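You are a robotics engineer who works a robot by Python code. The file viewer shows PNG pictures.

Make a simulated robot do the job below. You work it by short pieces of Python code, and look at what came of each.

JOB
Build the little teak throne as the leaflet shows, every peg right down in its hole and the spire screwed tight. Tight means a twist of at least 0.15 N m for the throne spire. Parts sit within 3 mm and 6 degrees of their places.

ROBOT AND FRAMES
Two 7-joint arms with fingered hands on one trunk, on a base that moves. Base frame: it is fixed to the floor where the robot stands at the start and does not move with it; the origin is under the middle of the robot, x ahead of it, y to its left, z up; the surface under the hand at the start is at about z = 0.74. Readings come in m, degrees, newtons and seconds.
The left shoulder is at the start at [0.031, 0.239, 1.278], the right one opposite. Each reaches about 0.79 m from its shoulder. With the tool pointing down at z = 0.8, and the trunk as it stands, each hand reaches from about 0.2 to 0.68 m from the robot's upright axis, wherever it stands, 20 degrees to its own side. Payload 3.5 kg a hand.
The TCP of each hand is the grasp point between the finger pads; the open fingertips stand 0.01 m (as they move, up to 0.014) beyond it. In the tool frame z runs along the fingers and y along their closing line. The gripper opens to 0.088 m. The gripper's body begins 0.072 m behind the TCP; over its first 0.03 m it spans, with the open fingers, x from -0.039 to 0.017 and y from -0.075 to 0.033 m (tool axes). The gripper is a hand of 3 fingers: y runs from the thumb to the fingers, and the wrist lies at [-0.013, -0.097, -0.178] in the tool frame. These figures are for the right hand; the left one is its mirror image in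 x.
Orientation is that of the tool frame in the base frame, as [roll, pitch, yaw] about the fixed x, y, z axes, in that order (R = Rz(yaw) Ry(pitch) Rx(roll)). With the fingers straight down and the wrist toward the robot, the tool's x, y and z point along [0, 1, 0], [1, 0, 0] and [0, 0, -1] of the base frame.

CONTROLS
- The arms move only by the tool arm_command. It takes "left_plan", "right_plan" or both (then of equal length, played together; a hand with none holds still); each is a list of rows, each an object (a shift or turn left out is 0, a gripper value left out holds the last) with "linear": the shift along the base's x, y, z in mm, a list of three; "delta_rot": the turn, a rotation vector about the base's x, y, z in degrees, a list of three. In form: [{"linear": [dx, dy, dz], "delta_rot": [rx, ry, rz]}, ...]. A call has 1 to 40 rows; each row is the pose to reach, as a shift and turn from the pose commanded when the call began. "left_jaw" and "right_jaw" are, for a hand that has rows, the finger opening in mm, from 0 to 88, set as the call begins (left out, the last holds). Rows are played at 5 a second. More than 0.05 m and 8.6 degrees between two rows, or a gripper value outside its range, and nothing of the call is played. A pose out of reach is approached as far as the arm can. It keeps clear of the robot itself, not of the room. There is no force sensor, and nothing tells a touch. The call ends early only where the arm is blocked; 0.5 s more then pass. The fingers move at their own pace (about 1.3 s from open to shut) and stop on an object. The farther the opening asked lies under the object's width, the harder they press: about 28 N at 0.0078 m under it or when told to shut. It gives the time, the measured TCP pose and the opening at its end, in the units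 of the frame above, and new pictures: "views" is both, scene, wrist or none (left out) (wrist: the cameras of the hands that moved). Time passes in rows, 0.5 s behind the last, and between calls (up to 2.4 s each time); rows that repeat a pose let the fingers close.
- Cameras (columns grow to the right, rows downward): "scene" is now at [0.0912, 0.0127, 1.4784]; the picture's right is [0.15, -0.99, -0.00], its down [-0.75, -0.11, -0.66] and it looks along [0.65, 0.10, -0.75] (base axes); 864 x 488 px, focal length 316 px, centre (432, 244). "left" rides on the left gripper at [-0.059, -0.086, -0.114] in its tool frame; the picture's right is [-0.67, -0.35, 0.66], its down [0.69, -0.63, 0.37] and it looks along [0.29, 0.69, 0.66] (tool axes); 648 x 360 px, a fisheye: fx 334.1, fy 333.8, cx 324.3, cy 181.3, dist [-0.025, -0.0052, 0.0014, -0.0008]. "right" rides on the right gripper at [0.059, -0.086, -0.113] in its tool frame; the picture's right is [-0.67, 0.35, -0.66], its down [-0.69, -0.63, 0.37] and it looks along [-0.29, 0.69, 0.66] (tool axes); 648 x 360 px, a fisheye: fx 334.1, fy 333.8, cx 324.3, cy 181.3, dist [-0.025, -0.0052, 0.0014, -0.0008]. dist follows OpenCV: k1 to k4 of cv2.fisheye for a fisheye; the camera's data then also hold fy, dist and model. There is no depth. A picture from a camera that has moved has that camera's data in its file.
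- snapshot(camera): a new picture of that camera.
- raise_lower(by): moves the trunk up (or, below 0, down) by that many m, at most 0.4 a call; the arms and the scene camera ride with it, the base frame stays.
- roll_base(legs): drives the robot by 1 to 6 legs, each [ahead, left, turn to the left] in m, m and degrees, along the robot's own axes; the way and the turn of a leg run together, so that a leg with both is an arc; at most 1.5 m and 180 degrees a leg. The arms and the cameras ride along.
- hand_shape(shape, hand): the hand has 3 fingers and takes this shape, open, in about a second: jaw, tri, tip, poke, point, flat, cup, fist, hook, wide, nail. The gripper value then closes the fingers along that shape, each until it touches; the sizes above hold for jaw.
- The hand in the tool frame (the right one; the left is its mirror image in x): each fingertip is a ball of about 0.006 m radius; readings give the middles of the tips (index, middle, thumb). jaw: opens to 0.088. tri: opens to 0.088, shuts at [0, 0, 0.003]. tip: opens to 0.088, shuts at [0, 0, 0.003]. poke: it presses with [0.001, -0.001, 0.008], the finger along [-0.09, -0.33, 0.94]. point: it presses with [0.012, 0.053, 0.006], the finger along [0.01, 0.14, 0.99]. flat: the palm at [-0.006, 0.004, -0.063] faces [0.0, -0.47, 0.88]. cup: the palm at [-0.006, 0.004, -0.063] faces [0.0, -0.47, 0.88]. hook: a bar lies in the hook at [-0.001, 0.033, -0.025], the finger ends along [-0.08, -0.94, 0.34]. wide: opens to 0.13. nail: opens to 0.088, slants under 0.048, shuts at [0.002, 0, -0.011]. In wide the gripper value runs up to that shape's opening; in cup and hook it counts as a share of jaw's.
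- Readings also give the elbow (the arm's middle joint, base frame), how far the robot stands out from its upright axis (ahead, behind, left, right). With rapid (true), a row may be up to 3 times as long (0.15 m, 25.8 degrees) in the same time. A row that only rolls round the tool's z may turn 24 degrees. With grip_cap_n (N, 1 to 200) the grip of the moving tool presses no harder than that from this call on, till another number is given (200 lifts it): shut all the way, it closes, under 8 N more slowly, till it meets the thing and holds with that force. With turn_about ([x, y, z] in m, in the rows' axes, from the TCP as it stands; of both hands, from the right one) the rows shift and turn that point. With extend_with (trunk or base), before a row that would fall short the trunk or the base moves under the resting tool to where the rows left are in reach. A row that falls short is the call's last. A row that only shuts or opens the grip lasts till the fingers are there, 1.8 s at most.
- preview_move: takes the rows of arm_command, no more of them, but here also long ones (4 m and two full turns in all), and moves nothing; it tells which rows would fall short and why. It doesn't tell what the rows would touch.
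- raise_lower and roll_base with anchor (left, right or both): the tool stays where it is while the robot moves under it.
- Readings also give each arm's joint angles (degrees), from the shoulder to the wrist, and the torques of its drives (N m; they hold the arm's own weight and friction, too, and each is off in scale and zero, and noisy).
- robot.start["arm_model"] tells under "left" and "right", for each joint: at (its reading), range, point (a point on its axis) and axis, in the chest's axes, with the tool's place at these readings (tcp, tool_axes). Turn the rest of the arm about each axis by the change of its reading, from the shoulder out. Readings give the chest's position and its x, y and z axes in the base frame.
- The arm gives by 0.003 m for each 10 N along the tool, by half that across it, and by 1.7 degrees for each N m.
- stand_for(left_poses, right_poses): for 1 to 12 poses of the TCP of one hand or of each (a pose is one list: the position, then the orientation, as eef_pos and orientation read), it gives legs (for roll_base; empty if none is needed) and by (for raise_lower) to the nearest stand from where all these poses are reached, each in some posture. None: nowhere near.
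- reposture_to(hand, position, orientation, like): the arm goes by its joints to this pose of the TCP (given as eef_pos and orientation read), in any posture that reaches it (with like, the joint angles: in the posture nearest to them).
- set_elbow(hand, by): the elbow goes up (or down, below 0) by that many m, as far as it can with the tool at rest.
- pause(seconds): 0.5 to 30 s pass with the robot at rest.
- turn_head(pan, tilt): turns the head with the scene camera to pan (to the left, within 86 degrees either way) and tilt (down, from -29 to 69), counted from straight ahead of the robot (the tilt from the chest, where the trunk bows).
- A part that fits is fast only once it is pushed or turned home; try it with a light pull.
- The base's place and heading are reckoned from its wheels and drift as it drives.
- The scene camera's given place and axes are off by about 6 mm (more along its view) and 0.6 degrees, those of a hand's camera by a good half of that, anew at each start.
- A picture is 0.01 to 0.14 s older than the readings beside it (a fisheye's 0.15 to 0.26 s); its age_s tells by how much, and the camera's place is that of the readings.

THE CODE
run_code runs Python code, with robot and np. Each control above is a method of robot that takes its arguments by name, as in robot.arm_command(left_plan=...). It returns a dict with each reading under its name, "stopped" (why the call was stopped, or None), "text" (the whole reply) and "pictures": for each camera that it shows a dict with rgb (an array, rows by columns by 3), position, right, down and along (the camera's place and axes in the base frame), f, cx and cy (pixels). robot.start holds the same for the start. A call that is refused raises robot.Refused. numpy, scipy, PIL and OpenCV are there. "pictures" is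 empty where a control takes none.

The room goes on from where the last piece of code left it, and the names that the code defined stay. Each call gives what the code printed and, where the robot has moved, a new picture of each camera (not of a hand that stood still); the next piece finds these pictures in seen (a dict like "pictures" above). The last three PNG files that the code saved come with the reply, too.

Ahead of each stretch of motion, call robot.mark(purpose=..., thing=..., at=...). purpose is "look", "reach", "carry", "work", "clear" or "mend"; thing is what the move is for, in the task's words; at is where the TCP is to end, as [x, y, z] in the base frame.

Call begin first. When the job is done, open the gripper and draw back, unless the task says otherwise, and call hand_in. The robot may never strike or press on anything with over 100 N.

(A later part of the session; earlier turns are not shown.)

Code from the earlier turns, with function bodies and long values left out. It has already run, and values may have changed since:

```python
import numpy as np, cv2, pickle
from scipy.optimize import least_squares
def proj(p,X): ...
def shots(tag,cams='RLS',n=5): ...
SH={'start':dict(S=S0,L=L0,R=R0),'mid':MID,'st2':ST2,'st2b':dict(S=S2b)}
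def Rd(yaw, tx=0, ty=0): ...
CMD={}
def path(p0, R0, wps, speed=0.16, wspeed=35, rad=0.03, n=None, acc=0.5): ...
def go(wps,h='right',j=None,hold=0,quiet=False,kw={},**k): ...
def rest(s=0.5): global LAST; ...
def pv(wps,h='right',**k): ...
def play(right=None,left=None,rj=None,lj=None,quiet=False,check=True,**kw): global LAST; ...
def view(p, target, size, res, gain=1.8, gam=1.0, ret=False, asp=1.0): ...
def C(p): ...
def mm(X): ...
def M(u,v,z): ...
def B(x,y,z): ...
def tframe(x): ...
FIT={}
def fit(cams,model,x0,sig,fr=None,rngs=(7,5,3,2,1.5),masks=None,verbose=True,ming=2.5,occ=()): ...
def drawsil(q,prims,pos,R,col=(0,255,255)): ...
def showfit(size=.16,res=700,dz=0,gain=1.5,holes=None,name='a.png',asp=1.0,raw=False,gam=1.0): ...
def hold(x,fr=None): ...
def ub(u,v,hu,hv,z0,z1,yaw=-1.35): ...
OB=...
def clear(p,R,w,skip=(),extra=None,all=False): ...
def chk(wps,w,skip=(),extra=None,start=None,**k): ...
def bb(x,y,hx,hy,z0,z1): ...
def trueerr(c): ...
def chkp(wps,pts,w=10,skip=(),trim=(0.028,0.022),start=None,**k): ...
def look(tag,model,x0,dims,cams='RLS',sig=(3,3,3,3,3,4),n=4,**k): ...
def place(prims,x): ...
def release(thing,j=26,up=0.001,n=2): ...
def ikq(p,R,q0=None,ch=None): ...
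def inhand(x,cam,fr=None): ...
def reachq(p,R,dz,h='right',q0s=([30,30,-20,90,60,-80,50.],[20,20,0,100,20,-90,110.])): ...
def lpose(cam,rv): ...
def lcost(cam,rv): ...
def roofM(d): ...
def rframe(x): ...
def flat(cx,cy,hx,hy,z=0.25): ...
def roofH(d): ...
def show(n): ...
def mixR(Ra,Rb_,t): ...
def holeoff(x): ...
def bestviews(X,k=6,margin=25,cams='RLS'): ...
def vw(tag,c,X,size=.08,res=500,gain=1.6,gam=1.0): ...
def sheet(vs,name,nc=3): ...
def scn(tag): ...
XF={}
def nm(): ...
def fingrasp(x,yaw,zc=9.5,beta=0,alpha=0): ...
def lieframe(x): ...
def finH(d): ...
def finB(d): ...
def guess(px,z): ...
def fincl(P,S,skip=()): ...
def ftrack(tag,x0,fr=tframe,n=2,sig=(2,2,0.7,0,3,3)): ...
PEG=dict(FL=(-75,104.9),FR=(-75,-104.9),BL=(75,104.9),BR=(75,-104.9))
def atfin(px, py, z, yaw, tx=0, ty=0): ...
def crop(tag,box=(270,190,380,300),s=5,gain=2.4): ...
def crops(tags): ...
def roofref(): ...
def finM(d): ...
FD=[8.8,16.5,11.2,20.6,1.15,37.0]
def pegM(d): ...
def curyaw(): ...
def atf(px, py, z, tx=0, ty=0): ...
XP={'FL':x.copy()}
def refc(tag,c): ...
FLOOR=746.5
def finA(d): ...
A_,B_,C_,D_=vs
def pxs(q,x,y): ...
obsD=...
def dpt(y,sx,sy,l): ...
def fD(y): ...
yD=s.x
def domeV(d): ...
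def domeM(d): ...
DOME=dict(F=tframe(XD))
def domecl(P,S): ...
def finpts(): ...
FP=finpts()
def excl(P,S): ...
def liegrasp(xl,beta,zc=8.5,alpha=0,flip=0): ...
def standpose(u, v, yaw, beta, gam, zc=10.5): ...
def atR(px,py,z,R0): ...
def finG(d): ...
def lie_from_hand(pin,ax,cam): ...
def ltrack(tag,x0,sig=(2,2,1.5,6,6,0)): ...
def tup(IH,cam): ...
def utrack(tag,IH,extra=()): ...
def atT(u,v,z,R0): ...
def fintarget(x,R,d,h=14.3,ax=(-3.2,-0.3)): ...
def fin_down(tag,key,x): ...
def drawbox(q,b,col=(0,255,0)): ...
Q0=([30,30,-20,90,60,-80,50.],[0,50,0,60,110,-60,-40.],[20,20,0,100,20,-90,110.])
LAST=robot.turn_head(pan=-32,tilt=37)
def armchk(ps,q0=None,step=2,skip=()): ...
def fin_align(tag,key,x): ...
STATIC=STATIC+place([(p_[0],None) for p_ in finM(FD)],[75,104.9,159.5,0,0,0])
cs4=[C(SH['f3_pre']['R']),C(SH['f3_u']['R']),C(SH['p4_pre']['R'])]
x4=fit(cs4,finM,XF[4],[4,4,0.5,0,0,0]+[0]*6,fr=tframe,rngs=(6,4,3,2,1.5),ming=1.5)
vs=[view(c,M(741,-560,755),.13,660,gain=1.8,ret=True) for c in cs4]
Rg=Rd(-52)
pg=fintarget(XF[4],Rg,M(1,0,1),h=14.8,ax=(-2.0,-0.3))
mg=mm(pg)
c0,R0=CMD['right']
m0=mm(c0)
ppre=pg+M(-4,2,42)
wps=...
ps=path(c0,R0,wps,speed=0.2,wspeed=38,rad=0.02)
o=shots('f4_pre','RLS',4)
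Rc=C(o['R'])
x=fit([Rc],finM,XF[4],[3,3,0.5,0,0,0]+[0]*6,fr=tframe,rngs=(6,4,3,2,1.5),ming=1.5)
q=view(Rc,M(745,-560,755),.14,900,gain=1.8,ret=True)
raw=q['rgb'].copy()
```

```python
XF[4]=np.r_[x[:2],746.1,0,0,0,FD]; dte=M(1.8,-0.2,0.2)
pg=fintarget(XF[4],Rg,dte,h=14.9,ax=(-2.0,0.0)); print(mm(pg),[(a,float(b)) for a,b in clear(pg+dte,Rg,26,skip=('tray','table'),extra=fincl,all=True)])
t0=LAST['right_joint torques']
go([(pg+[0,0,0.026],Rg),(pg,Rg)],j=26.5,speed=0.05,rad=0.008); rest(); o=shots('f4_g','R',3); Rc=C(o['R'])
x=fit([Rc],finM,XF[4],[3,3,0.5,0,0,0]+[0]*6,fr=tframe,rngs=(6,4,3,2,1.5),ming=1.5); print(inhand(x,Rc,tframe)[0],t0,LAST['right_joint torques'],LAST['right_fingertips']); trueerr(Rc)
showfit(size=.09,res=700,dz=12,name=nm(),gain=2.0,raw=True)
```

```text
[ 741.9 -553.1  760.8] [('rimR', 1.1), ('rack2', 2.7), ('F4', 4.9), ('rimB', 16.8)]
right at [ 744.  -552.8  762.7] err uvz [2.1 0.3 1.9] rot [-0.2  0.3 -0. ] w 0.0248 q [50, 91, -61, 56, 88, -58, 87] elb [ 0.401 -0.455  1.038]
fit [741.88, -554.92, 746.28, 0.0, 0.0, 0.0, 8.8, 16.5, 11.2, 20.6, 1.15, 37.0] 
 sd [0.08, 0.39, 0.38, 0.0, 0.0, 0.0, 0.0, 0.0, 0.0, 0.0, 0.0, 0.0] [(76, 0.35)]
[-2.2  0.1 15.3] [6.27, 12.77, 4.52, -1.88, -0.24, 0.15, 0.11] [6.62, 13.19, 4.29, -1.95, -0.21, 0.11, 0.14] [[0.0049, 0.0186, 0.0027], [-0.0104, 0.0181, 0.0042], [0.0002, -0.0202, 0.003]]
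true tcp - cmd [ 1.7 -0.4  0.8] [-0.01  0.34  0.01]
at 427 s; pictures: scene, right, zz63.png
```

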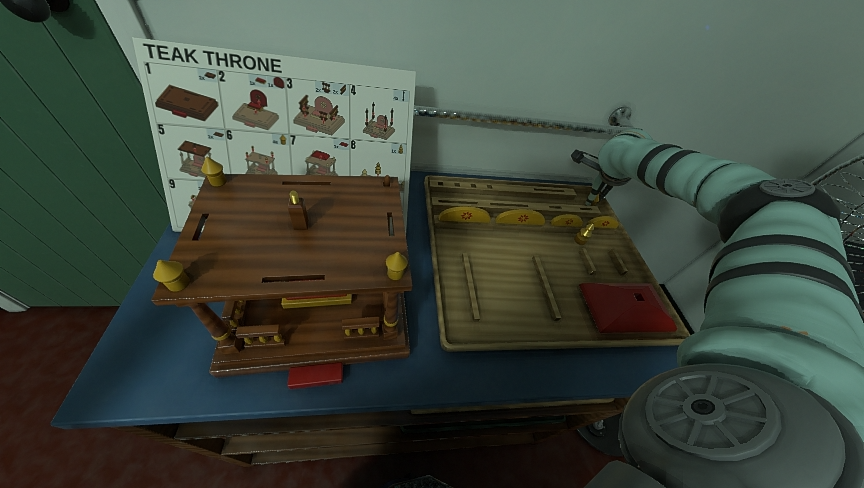

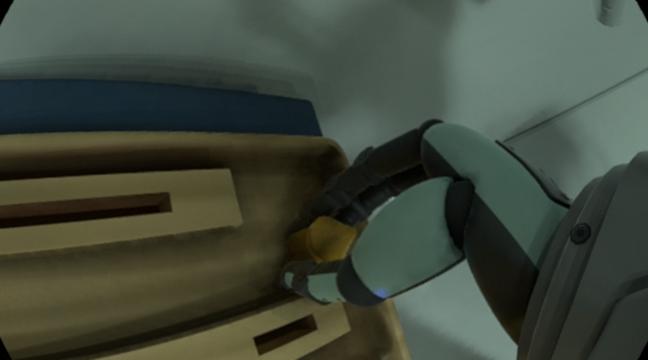

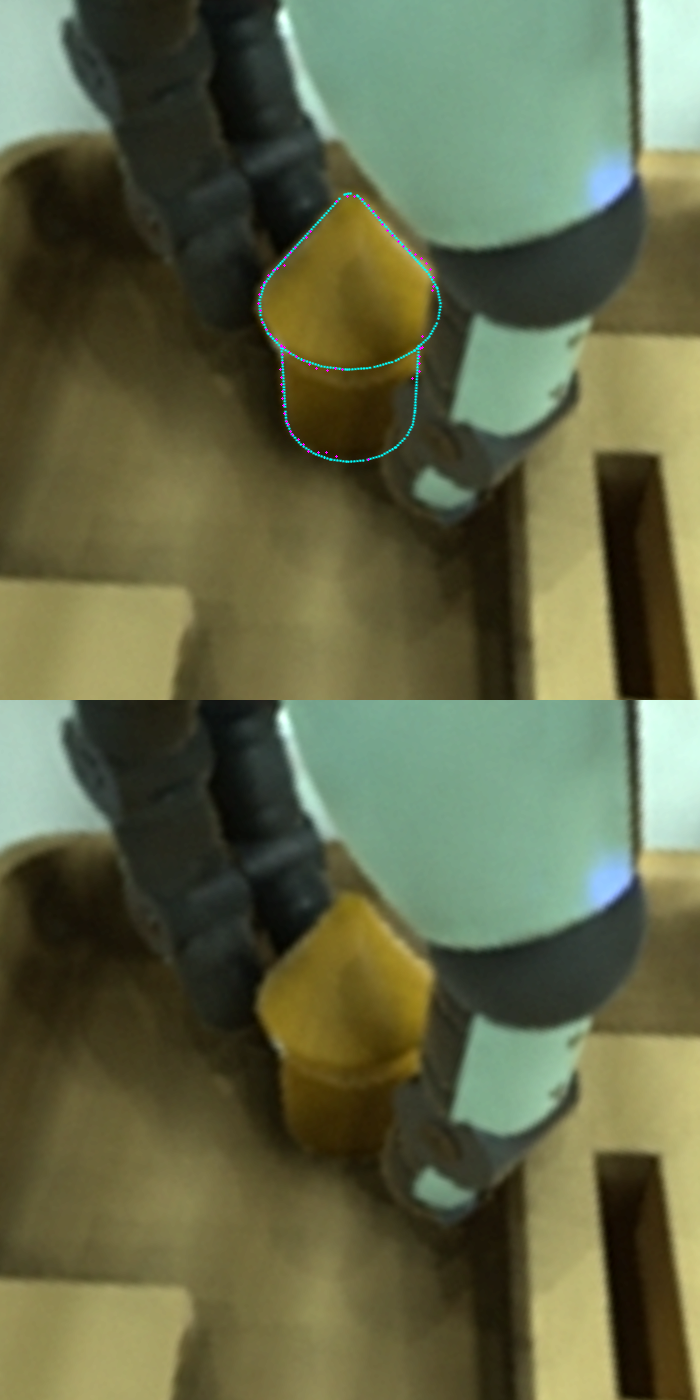

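```python
c0,R0=CMD['right']; p1=c0+M(0,0,-0.6)
play(right=[(p1,R0)]*4,rj=13,check=False,grip_cap_n=8,quiet=True); XF.pop(4,None)
robot.mark(purpose="carry",thing="finial",at=B(*PEG['BR'],174).tolist())
go([(p1+M(0,2,22),R0),(p1+M(-6,20,42),R0)],speed=0.05,acc=0.1,rad=0.01); rest(0.7)
x,Rc,IH=utrack('f4_u',(np.array([-4.0,-0.5,14.5]),np.array([0,0.02,-1.])))
crops(('f1_u4','f3_u','f4_u'))
hold(x,tframe); c0,R0=CMD['right']
for yaw in(0,20,40,60):
    pH,RH=atR(*PEG['BR'],180,Rd(yaw)); print(yaw,ikq(pH,RH,LAST['right_joint angles'])[:2],[(a,float(b)) for a,b in clear(pH-[0,0,.02],RH,30,all=True,skip=('GBR','PBR','roof'))[:2]])
```

```text
right at [ 736.7 -532.4  802.6] err uvz [0.7 0.7 0.4] rot [-0.2  0.3 -0. ] w 0.0124 q [52, 97, -60, 66, 89, -65, 93] elb [ 0.389 -0.461  1.069]
[ 7.343e+02 -5.344e+02  7.874e+02  0.000e+00 -3.100e+00 -7.000e-01] in hand [-2.5  0.2 14.4] [ 0.02 -0.05 -1.  ] 0.0123 [[0.0053, 0.0134, 0.0028], [-0.009, 0.0129, 0.0034], [0.0004, -0.0122, 0.0033]]
part in tool [-2.1  0.  14.8] [ -2.   -2.6 -52. ]
0 ([107, 77, -69, 123, 113, -116, 132], np.float64(0.0)) [('stud', 83.0), ('post', 92.6)]
20 ([96, 80, -57, 123, 108, -103, 104], np.float64(0.0)) [('back', 89.5), ('stud', 99.5)]
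40 ([88, 82, -49, 121, 109, -91, 75], np.float64(0.0)) [('back', 86.3), ('finFR', 96.5)]
60 ([82, 82, -43, 116, 117, -85, 47], np.float64(0.0)) [('back', 84.4), ('post', 92.3)]
at 431 s; pictures: scene, right, zz64.png
```

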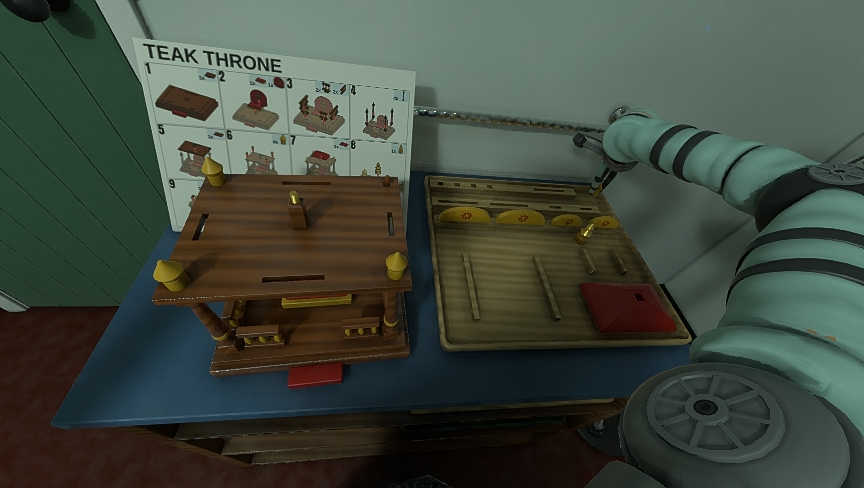

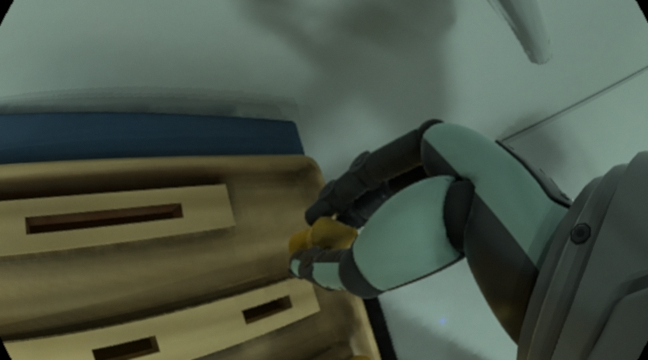

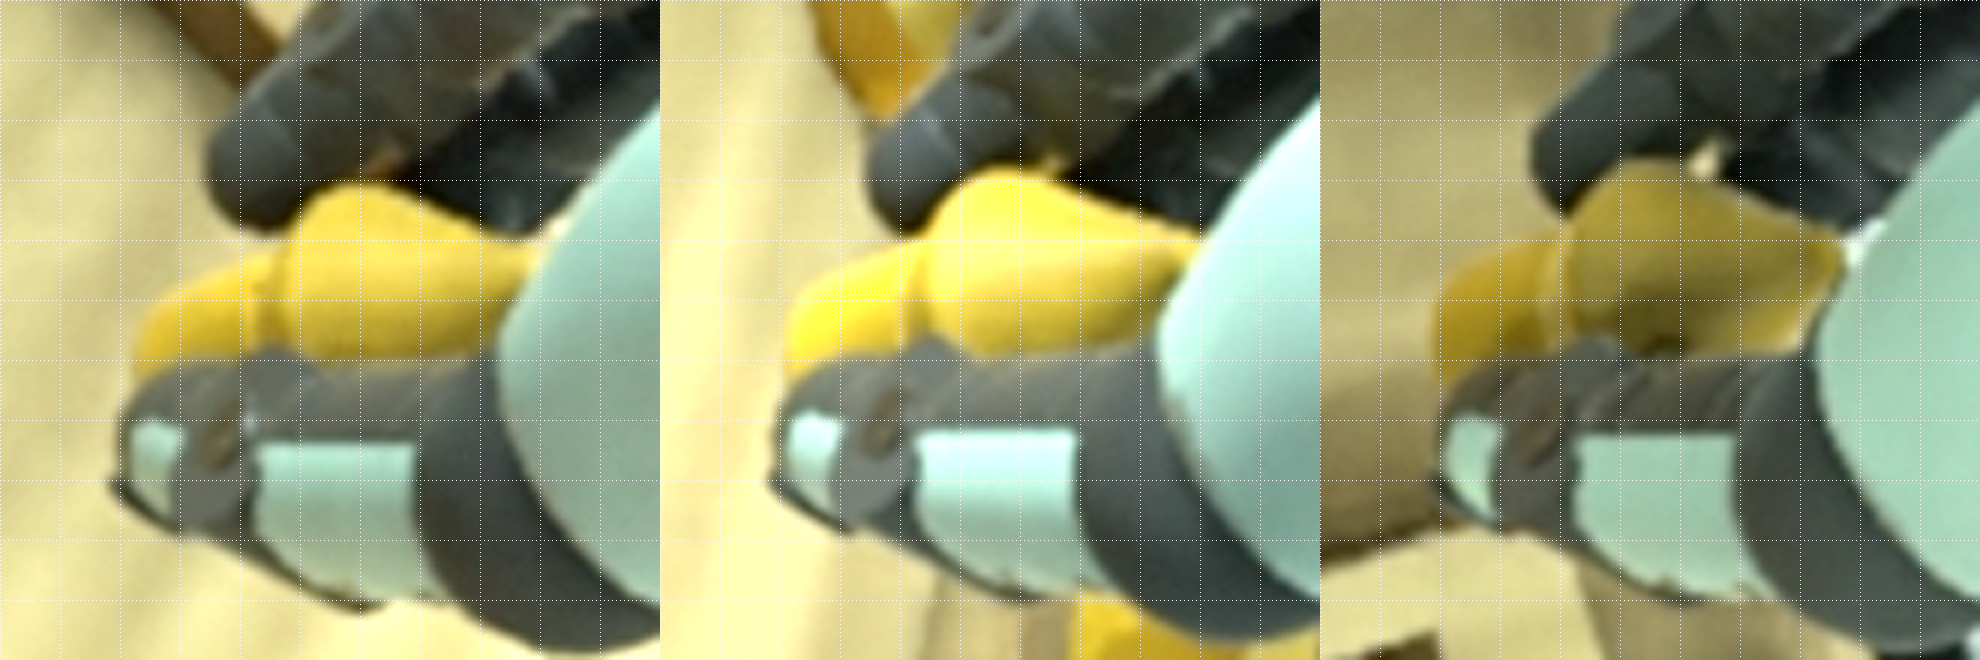

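```python
pH,RH=atR(*PEG['BR'],180,Rd(60)); mH=mm(pH)
wps=[(M(690,-490,850),mixR(R0,RH,0.15)),(M(590,-190,990),mixR(R0,RH,0.88)),(M(mH[0]+4,mH[1]-35,992),RH),(pH+[0,0,0.01],RH),(pH,RH)]
chkp(wps,FP[::5],14,rad=0.03)
if pv(wps,speed=0.18,wspeed=38,rad=0.03):
    go(wps,speed=0.18,wspeed=38,rad=0.03)
    x=look('f4_h',finM,[*PEG['BR'],180,0,0,0],FD,cams='RLS',sig=(3,3,3,0,5,5),ming=2)
    showfit(size=.07,res=650,dz=8,name=nm(),gain=1.4,raw=True); print(inhand(x,FIT['cams'][0]),LAST['right_gripper_width'])
```

```text
hand (np.float64(11.8), 'GBR', array([557.6, -37. , 973.4])) part (np.float64(18.9), 'GBR', array([560.1, -57.1, 986.4]))
20 every row is in reach
right at [557.9 -35.8 972.5] err uvz [ 0.4  1.2 -0.9] rot [-0.4 -0.3 -0.1] w 0.0123 q [83, 83, -44, 117, 117, -85, 46] elb [ 0.454 -0.39   1.085]
fit [77.3, -105.06, 178.57, 0.0, -2.99, 2.37, 8.8, 16.5, 11.2, 20.6, 1.15, 37.0] 
 sd [0.34, 0.26, 0.37, 0.0, 0.73, 0.59, 0.0, 0.0, 0.0, 0.0, 0.0, 0.0]
   right [ 0.6  0.1 -0.2 -2.3 -0.1  3.5] (42, 0.14) [(23, 0.13), (568, 0.28)]
   left [ 0.2  0.1 -0.4  0.2  0.9 -0.3] (14, 0.18) [(141, 0.08), (900, 0.21)]
   scene [ 1.5 -0.6 -0.  -1.2 -0.9  0.9] (15, 0.24) [(101, 0.18), (735, 0.25)]
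(array([-2.9,  1.5, 16.2]), array([ 0.1 , -1.12, 56.88])) 0.0123
at 437 s; pictures: scene, right, zz65.png
```

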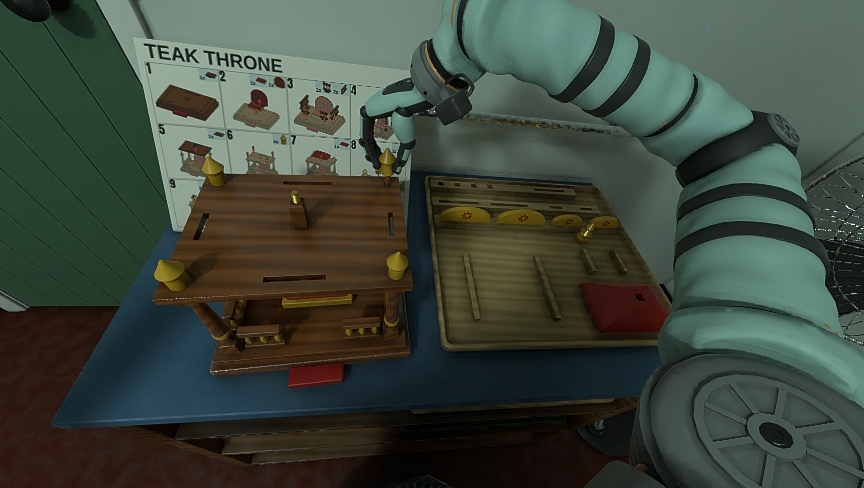

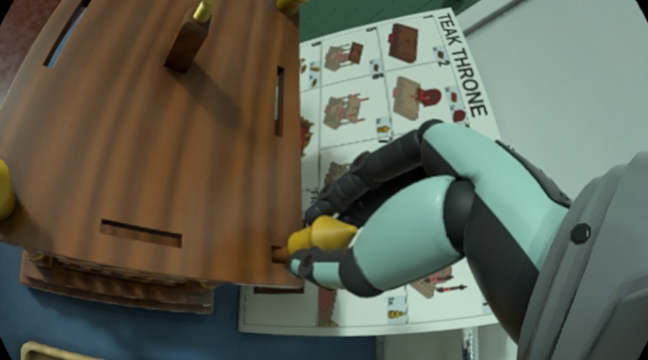

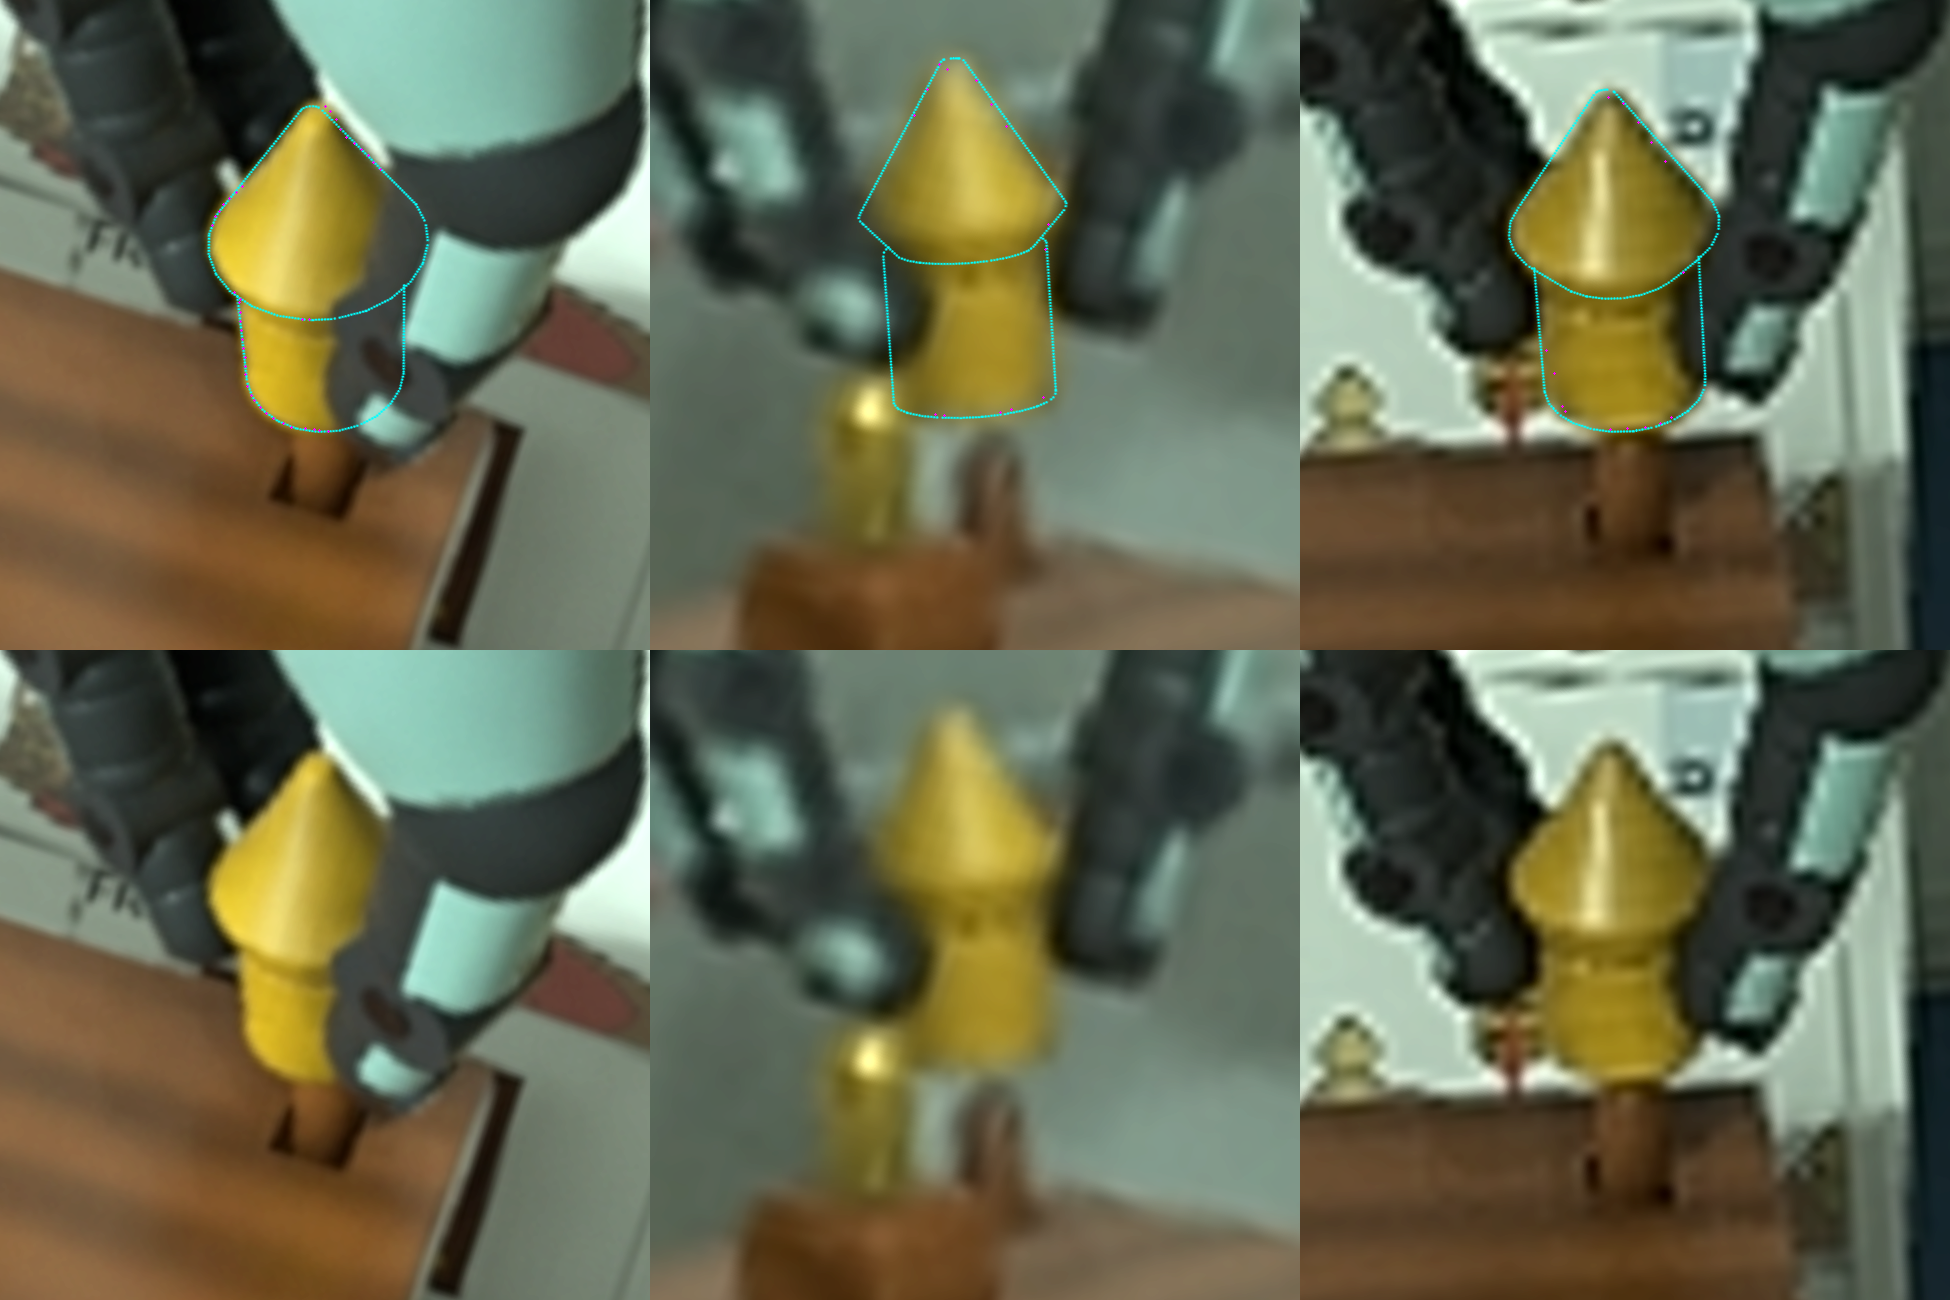

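```python
PEG['BR']=(75,-105.2)
ok,x=fin_align('f4','BR',x)
if ok: ok,x=fin_down('f4','BR',x)
print(ok); showfit(size=.07,res=650,dz=8,name=nm(),gain=1.4,raw=True)
```

```text
part in tool [-4.1  1.2 16.1] [ 0.3 -1.4 57.2]
over [ 7.4850e+01 -1.0526e+02  1.7710e+02  0.0000e+00  6.0000e-02  6.1000e-01]
part in tool [-4.   1.1 16. ] [ 0.9 -1.1 57.3]
enter [ 7.5530e+01 -1.0558e+02  1.6697e+02  0.0000e+00 -3.9000e-01  1.4000e-01] (array([-2.9,  1.3, 16.5]), array([ 0.9 , -1.21, 57.  ]))
right at [556.1 -37.5 954.2] err uvz [1.5 0.5 1.2] rot [-0.2  0.  -0.1] w 0.0122 q [76, 85, -41, 121, 109, -76, 45] elb [ 0.444 -0.408  1.076]
down [  75.43 -105.92  160.07    0.     -0.24   -0.54] (array([-2.6,  1.6, 14.2]), array([ 0.2 , -1.42, 57.06]))
True
at 442 s; pictures: scene, right, zz66.png
```

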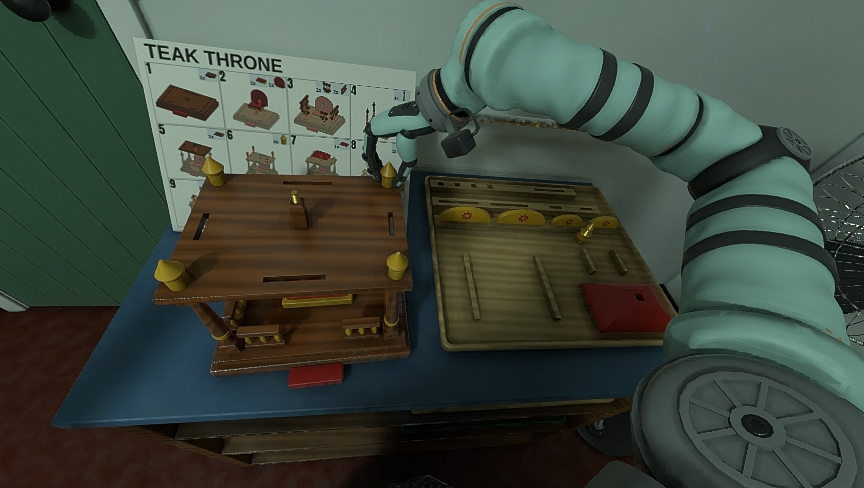

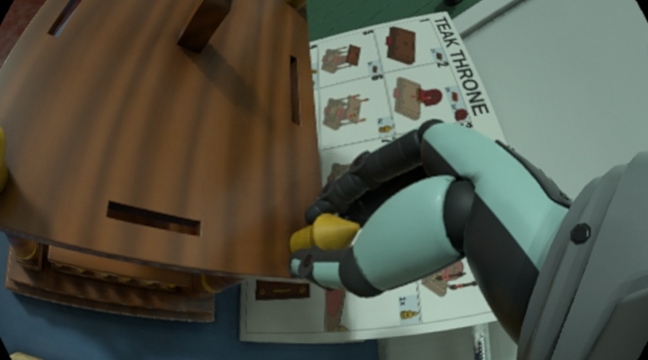

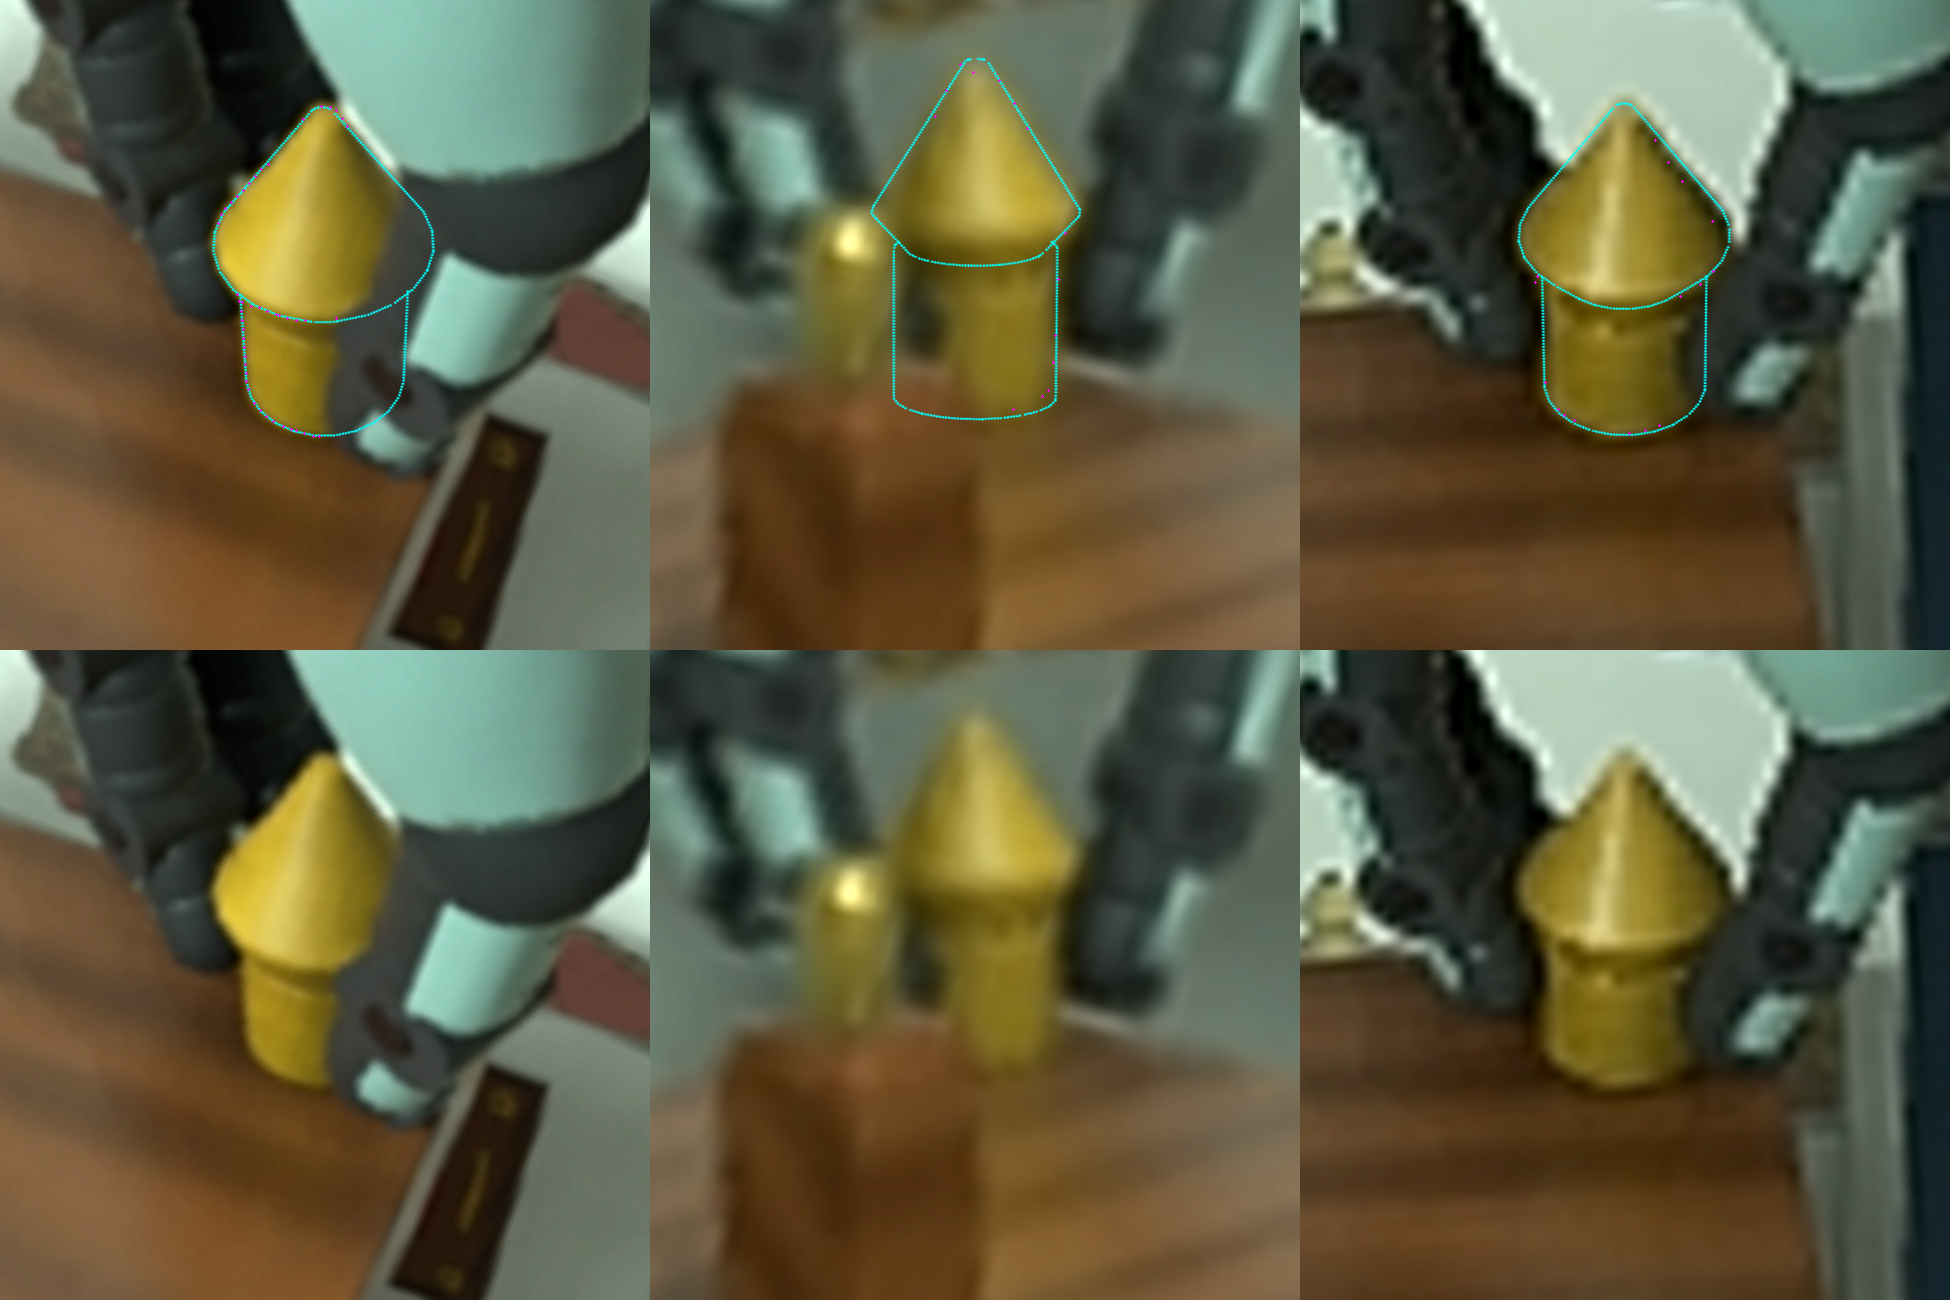

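```python
XP['BR']=x.copy(); OB['finBR']=bb(75,-104.9,10,10,158,195)
STATIC=STATIC+place([(p_[0],None) for p_ in finM(FD)],[75,-104.9,159.5,0,0,0])
Dc=M(455,-492,770)
vD=[vw('f3_a','R',Dc,.2,1000,gain=2.0),vw('f3_u','R',Dc,.2,1000,gain=2.0),vw('f3_pre','R',Dc,.2,1000,gain=2.0),vw('f1_h','R',B(-75,104.9,165),.06,1000,gain=1.5)]
sheet([v['rgb'][:960,20:980] for v in vD],nm(),2)
```

```text
at 442 s; pictures: zz67.png
```

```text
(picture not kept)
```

```python
V1,V2,V3=vD[:3]
ob2=[(0,(449,396),-1,1,'h'),(0,(528,430),1,1,'h'),(0,(495,503),1,-1,'h'),(0,(413,468),-1,-1,'h'),(0,(428,345),-1,1,3),(0,(585,405),1,1,3),(0,(517,560),1,-1,3),(0,(351,492),-1,-1,3),
 (0,(675,343),1,1,2),(0,(526,725),1,-1,2),(0,(238,598),-1,-1,2),(0,(421,180),-1,1,1),(0,(762,303),1,1,1),(0,(544,890),1,-1,1),(0,(418,160),-1,1,0),(0,(800,296),1,1,0),
 (1,(1414,375),-1,1,'h'),(1,(1485,403),1,1,'h'),(1,(1448,456),1,-1,'h'),(1,(1373,427),-1,-1,'h'),(1,(1545,388),1,1,3),(1,(1466,505),1,-1,3),(1,(1308,440),-1,-1,3),
 (1,(1632,357),1,1,2),(1,(1459,660),1,-1,2),(1,(1722,358),1,1,1),(1,(1466,852),1,-1,1),(1,(1762,378),1,1,0),(1,(1760,405),1,1,-1),(2,(455,1565),1,-1,2),(2,(440,1768),1,-1,1)]
VV=[V1,V2,V3,A_,B_,D_]
OO=[(i,np.array([px[0]%960+20,px[1]%960]),a,b,l) for i,px,a,b,l in ob2]
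for q,px,a,b,l in obsD:
    for j in(3,4,5):
        if q is VV[j] and l in(-1,0,1,'h'): OO.append((j,pxs(q,*px),a,b,l))
SP=[0.7,0.7,0.7,2.5,2.5,0.7]
def fD2(y):
    D=y[14:].reshape(6,3); out=[]
    for i,px,a,b,l in OO: out.append((proj(VV[i],(dpt(y[:14],a,b,l)+D[i]/1000)[None])[0]-px)/VV[i]['f']*330/0.5)
    return np.r_[np.concatenate(out),(D/np.array(SP)[:,None]).ravel()]
s=least_squares(fD2,np.r_[yD,np.zeros(18)],loss='soft_l1',f_scale=1.5); y2=s.x
np.set_printoptions(suppress=True,linewidth=180)
print(y2[:14].round(2),'\n',np.sqrt(np.diag(np.linalg.inv(s.jac.T@s.jac)))[:14].round(2),'\n',y2[14:].reshape(6,3).round(1))
print([(o[0],o[2:],(r*.5).round(1).tolist()) for o,r in zip(OO,s.fun[:2*len(OO)].reshape(-1,2)) if np.abs(r).max()>1.6])
```

```text
[ 452.79 -491.28  752.76   -1.5    48.93   76.2     8.26    0.82   21.65    0.53   32.81    0.25   39.9     7.73] 
 [0.4  0.44 0.75 0.1  0.24 0.35 0.52 0.   0.46 0.   0.53 0.   0.45 0.08] 
 [[ 0.4  0.1 -0. ]
 [-0.1  0.  -0.3]
 [-0.6  0.   0.2]
 [-1.4 -1.   0.9]
 [-1.5  0.2  1.1]
 [ 0.5 -0.1  0. ]]
[(0, (-1, 1, 3), [8.5, -1.6]), (0, (1, 1, 3), [-4.3, -6.5]), (0, (1, -1, 3), [-8.5, 2.6]), (0, (-1, -1, 3), [4.9, 7.9]), (0, (1, 1, 2), [0.3, -2.1]), (0, (1, -1, 2), [-3.0, -0.3]), (0, (-1, -1, 2), [2.5, 2.4]), (0, (1, -1, 1), [-0.7, -1.0]), (0, (-1, 1, 0), [-1.8, 0.1]), (0, (1, 1, 0), [1.1, 1.1]), (1, (1, 1, 3), [-4.2, -4.9]), (1, (1, -1, 3), [-9.0, 0.3]), (1, (-1, -1, 3), [4.0, 5.7]), (1, (1, 1, 2), [1.3, 0.6]), (1, (1, -1, 2), [-2.2, -0.1]), (1, (1, 1, 0), [1.0, 0.4]), (1, (1, 1, -1), [-1.3, -0.3]), (3, (-1, -1, 0), [-0.0, -0.9]), (3, (1, 1, 0), [0.1, -1.0]), (4, (1, 1, 0), [-0.2, -1.0]), (5, (-1, 1, -1), [2.6, -0.1]), (5, (-1, 1, 0), [-2.3, 0.9])]
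at 442 s; pictures: none, as the robot has not moved
```

```python
LV={-1:0,0:1,1:2,2:3,3:4}
def dpt2(y,sx,sy,l):
    L=np.r_[y[4:6],0,y[6:18]].reshape(5,3)
    P=[sx*y[18],sy*y[18],L[4,2]] if l=='h' else L[LV[l]]*[sx,sy,1]
    p,R=tframe([*y[:4],0,0]); return p+R@np.array(P)/1000
def fD3(y):
    D=y[19:].reshape(6,3); out=[]
    for i,px,a,b,l in OO: out.append((proj(VV[i],(dpt2(y,a,b,l)+D[i]/1000)[None])[0]-px)/VV[i]['f']*330/0.5)
    return np.r_[np.concatenate(out),(D/np.array(SP)[:,None]).ravel()]
s=least_squares(fD3,np.r_[y2[:4],49,76,49,76,8,40,62,21,26,40,33,15,19,40,7.7,np.zeros(18)],loss='soft_l1',f_scale=1.5); y3=s.x
print(y3[:4].round(2),'\n',np.r_[y3[4:6],0,y3[6:18]].reshape(5,3).round(1),y3[18].round(2),'\n',np.sqrt(np.diag(np.linalg.inv(s.jac.T@s.jac)))[:19].round(2),'\n',y3[19:].reshape(6,3).round(1))
print([(o[0],o[2:],(r*.5).round(1).tolist()) for o,r in zip(OO,s.fun[:2*len(OO)].reshape(-1,2)) if np.abs(r).max()>1.6])
DL=np.r_[y3[4:6],0,y3[6:18]].reshape(5,3)
def domeV(d=None): return np.array([[a*hx,b*hy,z] for hx,hy,z in DL for a in(-1,1) for b in(-1,1)])/1000
def domeM(d): return [(domeV(),'r'),(flat(0,0,d[0],d[0],DL[4,2]+0.2),'k')]
DD=[y3[18]]; XD=np.r_[y3[:4],0,0,DD]; DOME['F']=tframe(XD)
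vs=[vw('f1_g2','R',M(420,-425,755),.09,640,gain=2.4),vw('f1_l2','R',M(440,-430,760),.12,640,gain=2.4),vw('f3_pre','R',M(500,-560,757),.08,640,gain=2.4),vw('f1_pre2','R',M(420,-425,755),.09,640,gain=2.4),vw('f2_pre','R',M(410,-420,755),.06,640,gain=2.6),vw('f3_u','R',M(500,-560,757),.08,640,gain=2.4)]
for q in vs:
    try: drawsil(q,domeM(DD),*tframe(XD))
    except Exception as e: pass
sheet(vs,nm(),3)
```

```text
[ 452.72 -491.69  752.84   -1.51] 
 [[49.4 77.4  0. ]
 [48.  76.9  7.7]
 [39.9 62.  22. ]
 [26.7 39.6 33.3]
 [15.7 16.  40.1]] 7.7 
 [0.4  0.43 0.78 0.08 0.29 0.41 0.23 0.43 0.6  0.2  0.25 0.57 0.22 0.26 0.65 0.13 0.14 0.52 0.08] 
 [[ 0.4  0.3  0.3]
 [ 0.1 -0.  -0.2]
 [-0.6 -0.2  0. ]
 [-1.  -1.3  0.2]
 [-1.  -0.3  0.5]
 [ 0.2  0.  -0.2]]
[(0, (1, 1, 2), [1.6, -1.0]), (0, (1, -1, 2), [-1.0, -0.5]), (0, (-1, -1, 2), [0.9, 0.7]), (0, (-1, 1, 1), [-1.0, -0.5]), (0, (1, -1, 1), [-0.7, -0.9]), (1, (1, 1, 2), [2.3, 1.4]), (2, (1, -1, 2), [1.0, -0.1]), (3, (-1, -1, 0), [-0.2, -1.1]), (5, (-1, 1, 0), [-2.2, -0.0])]
at 442 s; pictures: zz68.png
```

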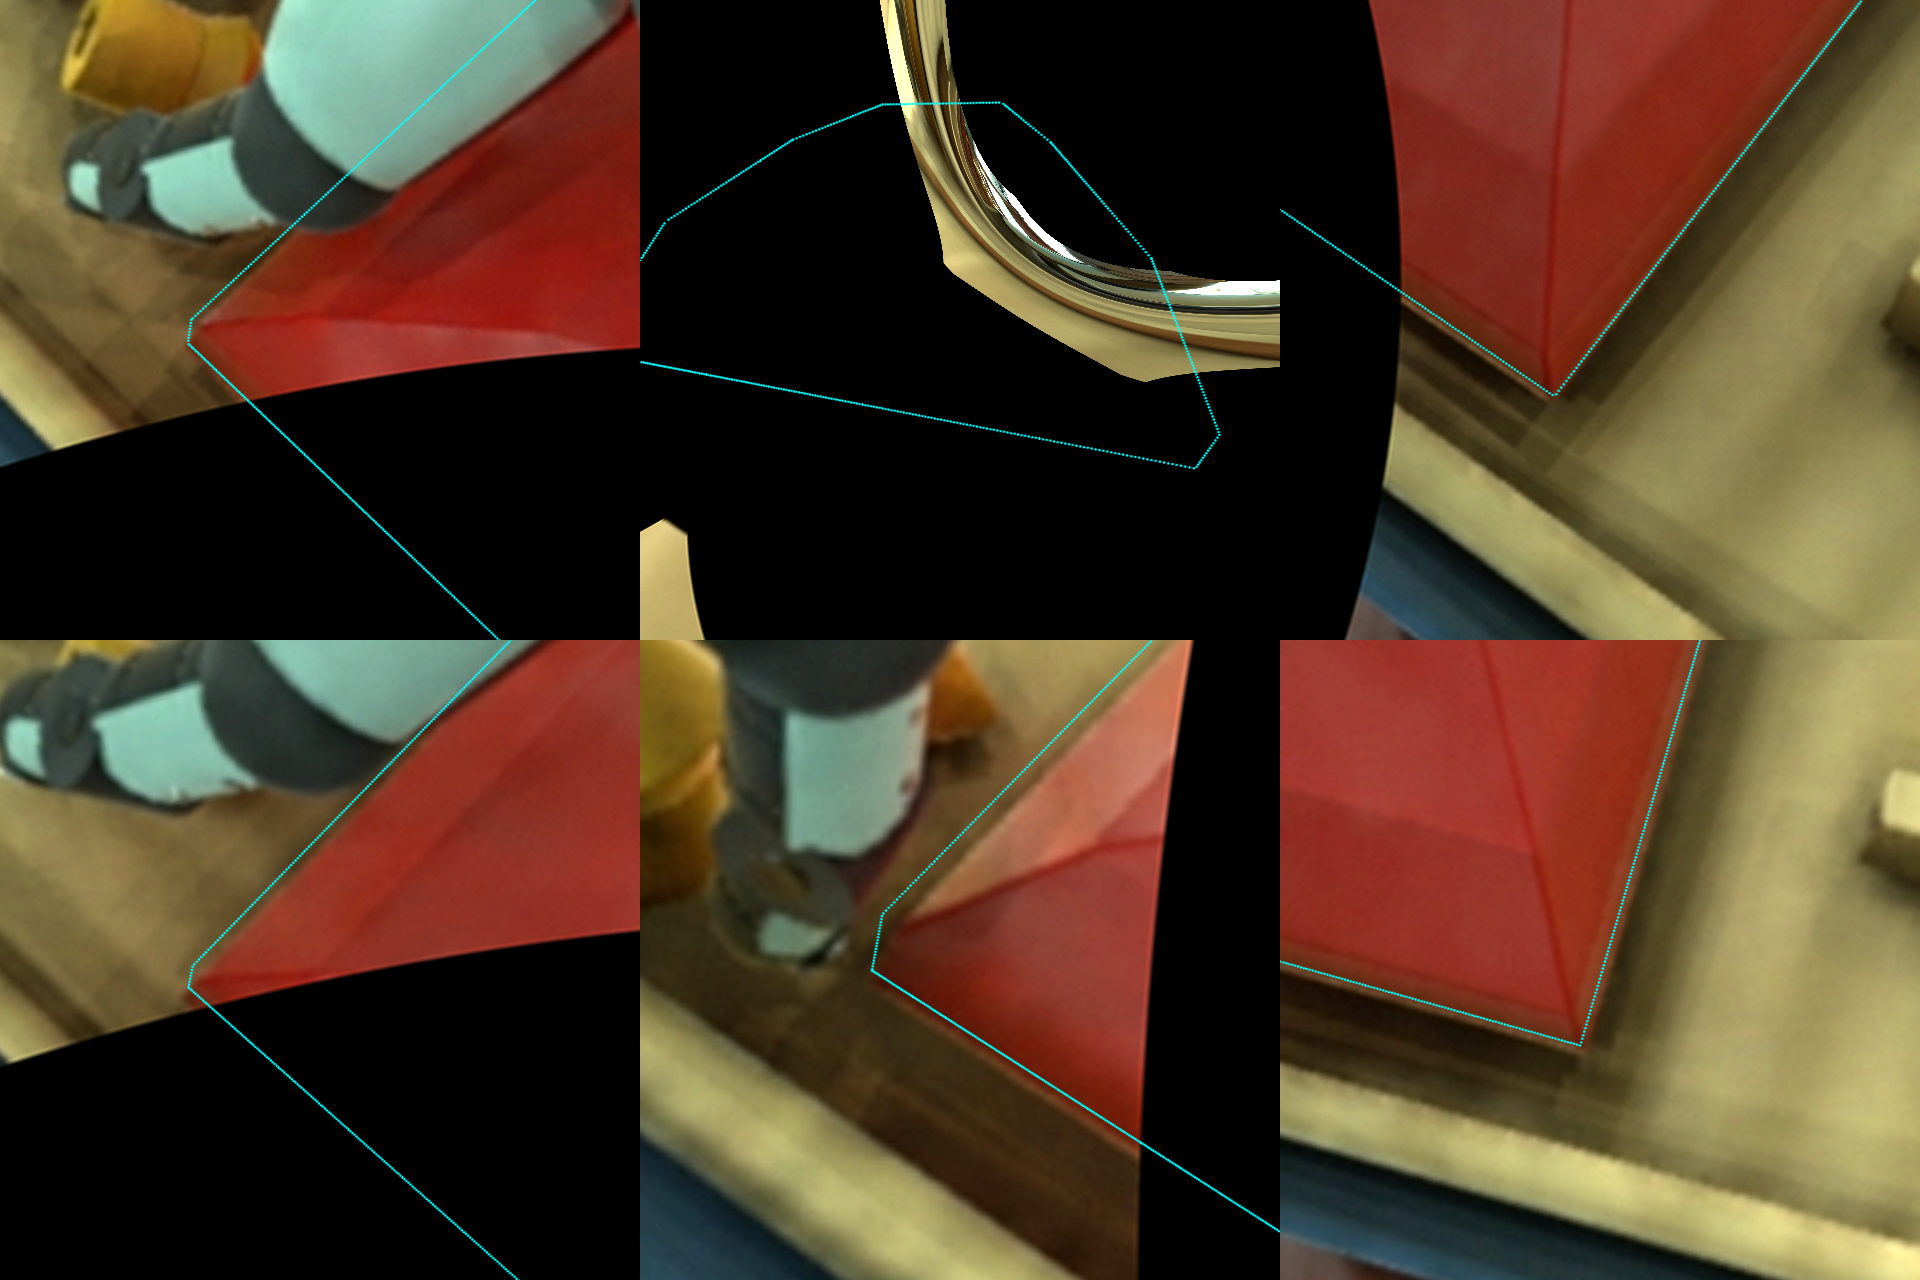

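```python
c0,R0=CMD['right']; m0=mm(c0); Rg=Rd(XD[3]); pA=M(XD[0],XD[1]+2,822)
print(reachq(M(452,-492,750),Rg,-0.22,q0s=Q0),[reachq(B(0,0,z),Rd(2.75),-0.22,q0s=Q0) for z in(160,200,230)],[reachq(M(460,v,1005),Rd(0),dz,q0s=Q0) for v in(-300,-200,-100,0) for dz in(-0.22,)])
wps=[(c0+[0,0,0.052],R0),(M(m0[0]-5,m0[1]-80,1005),R0),(M(480,-440,880),Rg),(pA,Rg)]
chk(wps,30,skip=('finBR','GBR','PBR','roof'),extra=domecl,rad=0.02)
if pv(wps,speed=0.2,wspeed=38,rad=0.02):
    release('finial',j=30,up=0.001,n=2)
    robot.mark(purpose="reach",thing="dome",at=M(XD[0],XD[1],752).tolist())
    go(wps,speed=0.2,wspeed=38,rad=0.02,j=88)
    LAST=robot.hand_shape(shape='wide',hand='right'); print(LAST['stopped'],LAST['right_gripper_width'],LAST['right_fingertips'])
    rest(); o=shots('d_pre','RLS',4); Rc=C(o['R']); trueerr(Rc)
    xd=fit([Rc],domeM,XD,[3,3,2,1,0,0,0],fr=tframe,rngs=(6,4,3,2,1.5),ming=2)
    showfit(size=.22,res=900,dz=15,name=nm(),gain=2.0,raw=True)
```

```text
23 [' 15', ' 18', ' 21'] ['  3', '  2', '  2', ' 14']
min clear 19.5 dome at [ 452.7 -489.7  822. ]
17 every row is in reach
right at [ 455.3 -490.3  822.9] err uvz [ 2.5 -0.6  0.9] rot [-0.3 -0.1 -0.1] w 0.0876 q [-16, 31, 71, 127, 97, -115, 35] elb [ 0.131 -0.456  0.828]
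None 0.1281 [[0.0043, 0.07, -0.0109], [-0.01, 0.0691, -0.0092], [-0.0014, -0.0697, -0.0119]]
true tcp - cmd [ 1.3 -0.5  1.5] [-0.35  0.13 -0.05]
fit [452.25, -493.89, 754.44, -1.39, 0.0, 0.0, 7.7] 
 sd [0.07, 0.06, 0.14, 0.06, 0.0, 0.0, 0.0] [(279, 0.14)]
at 449 s; pictures: scene, right, zz69.png
```

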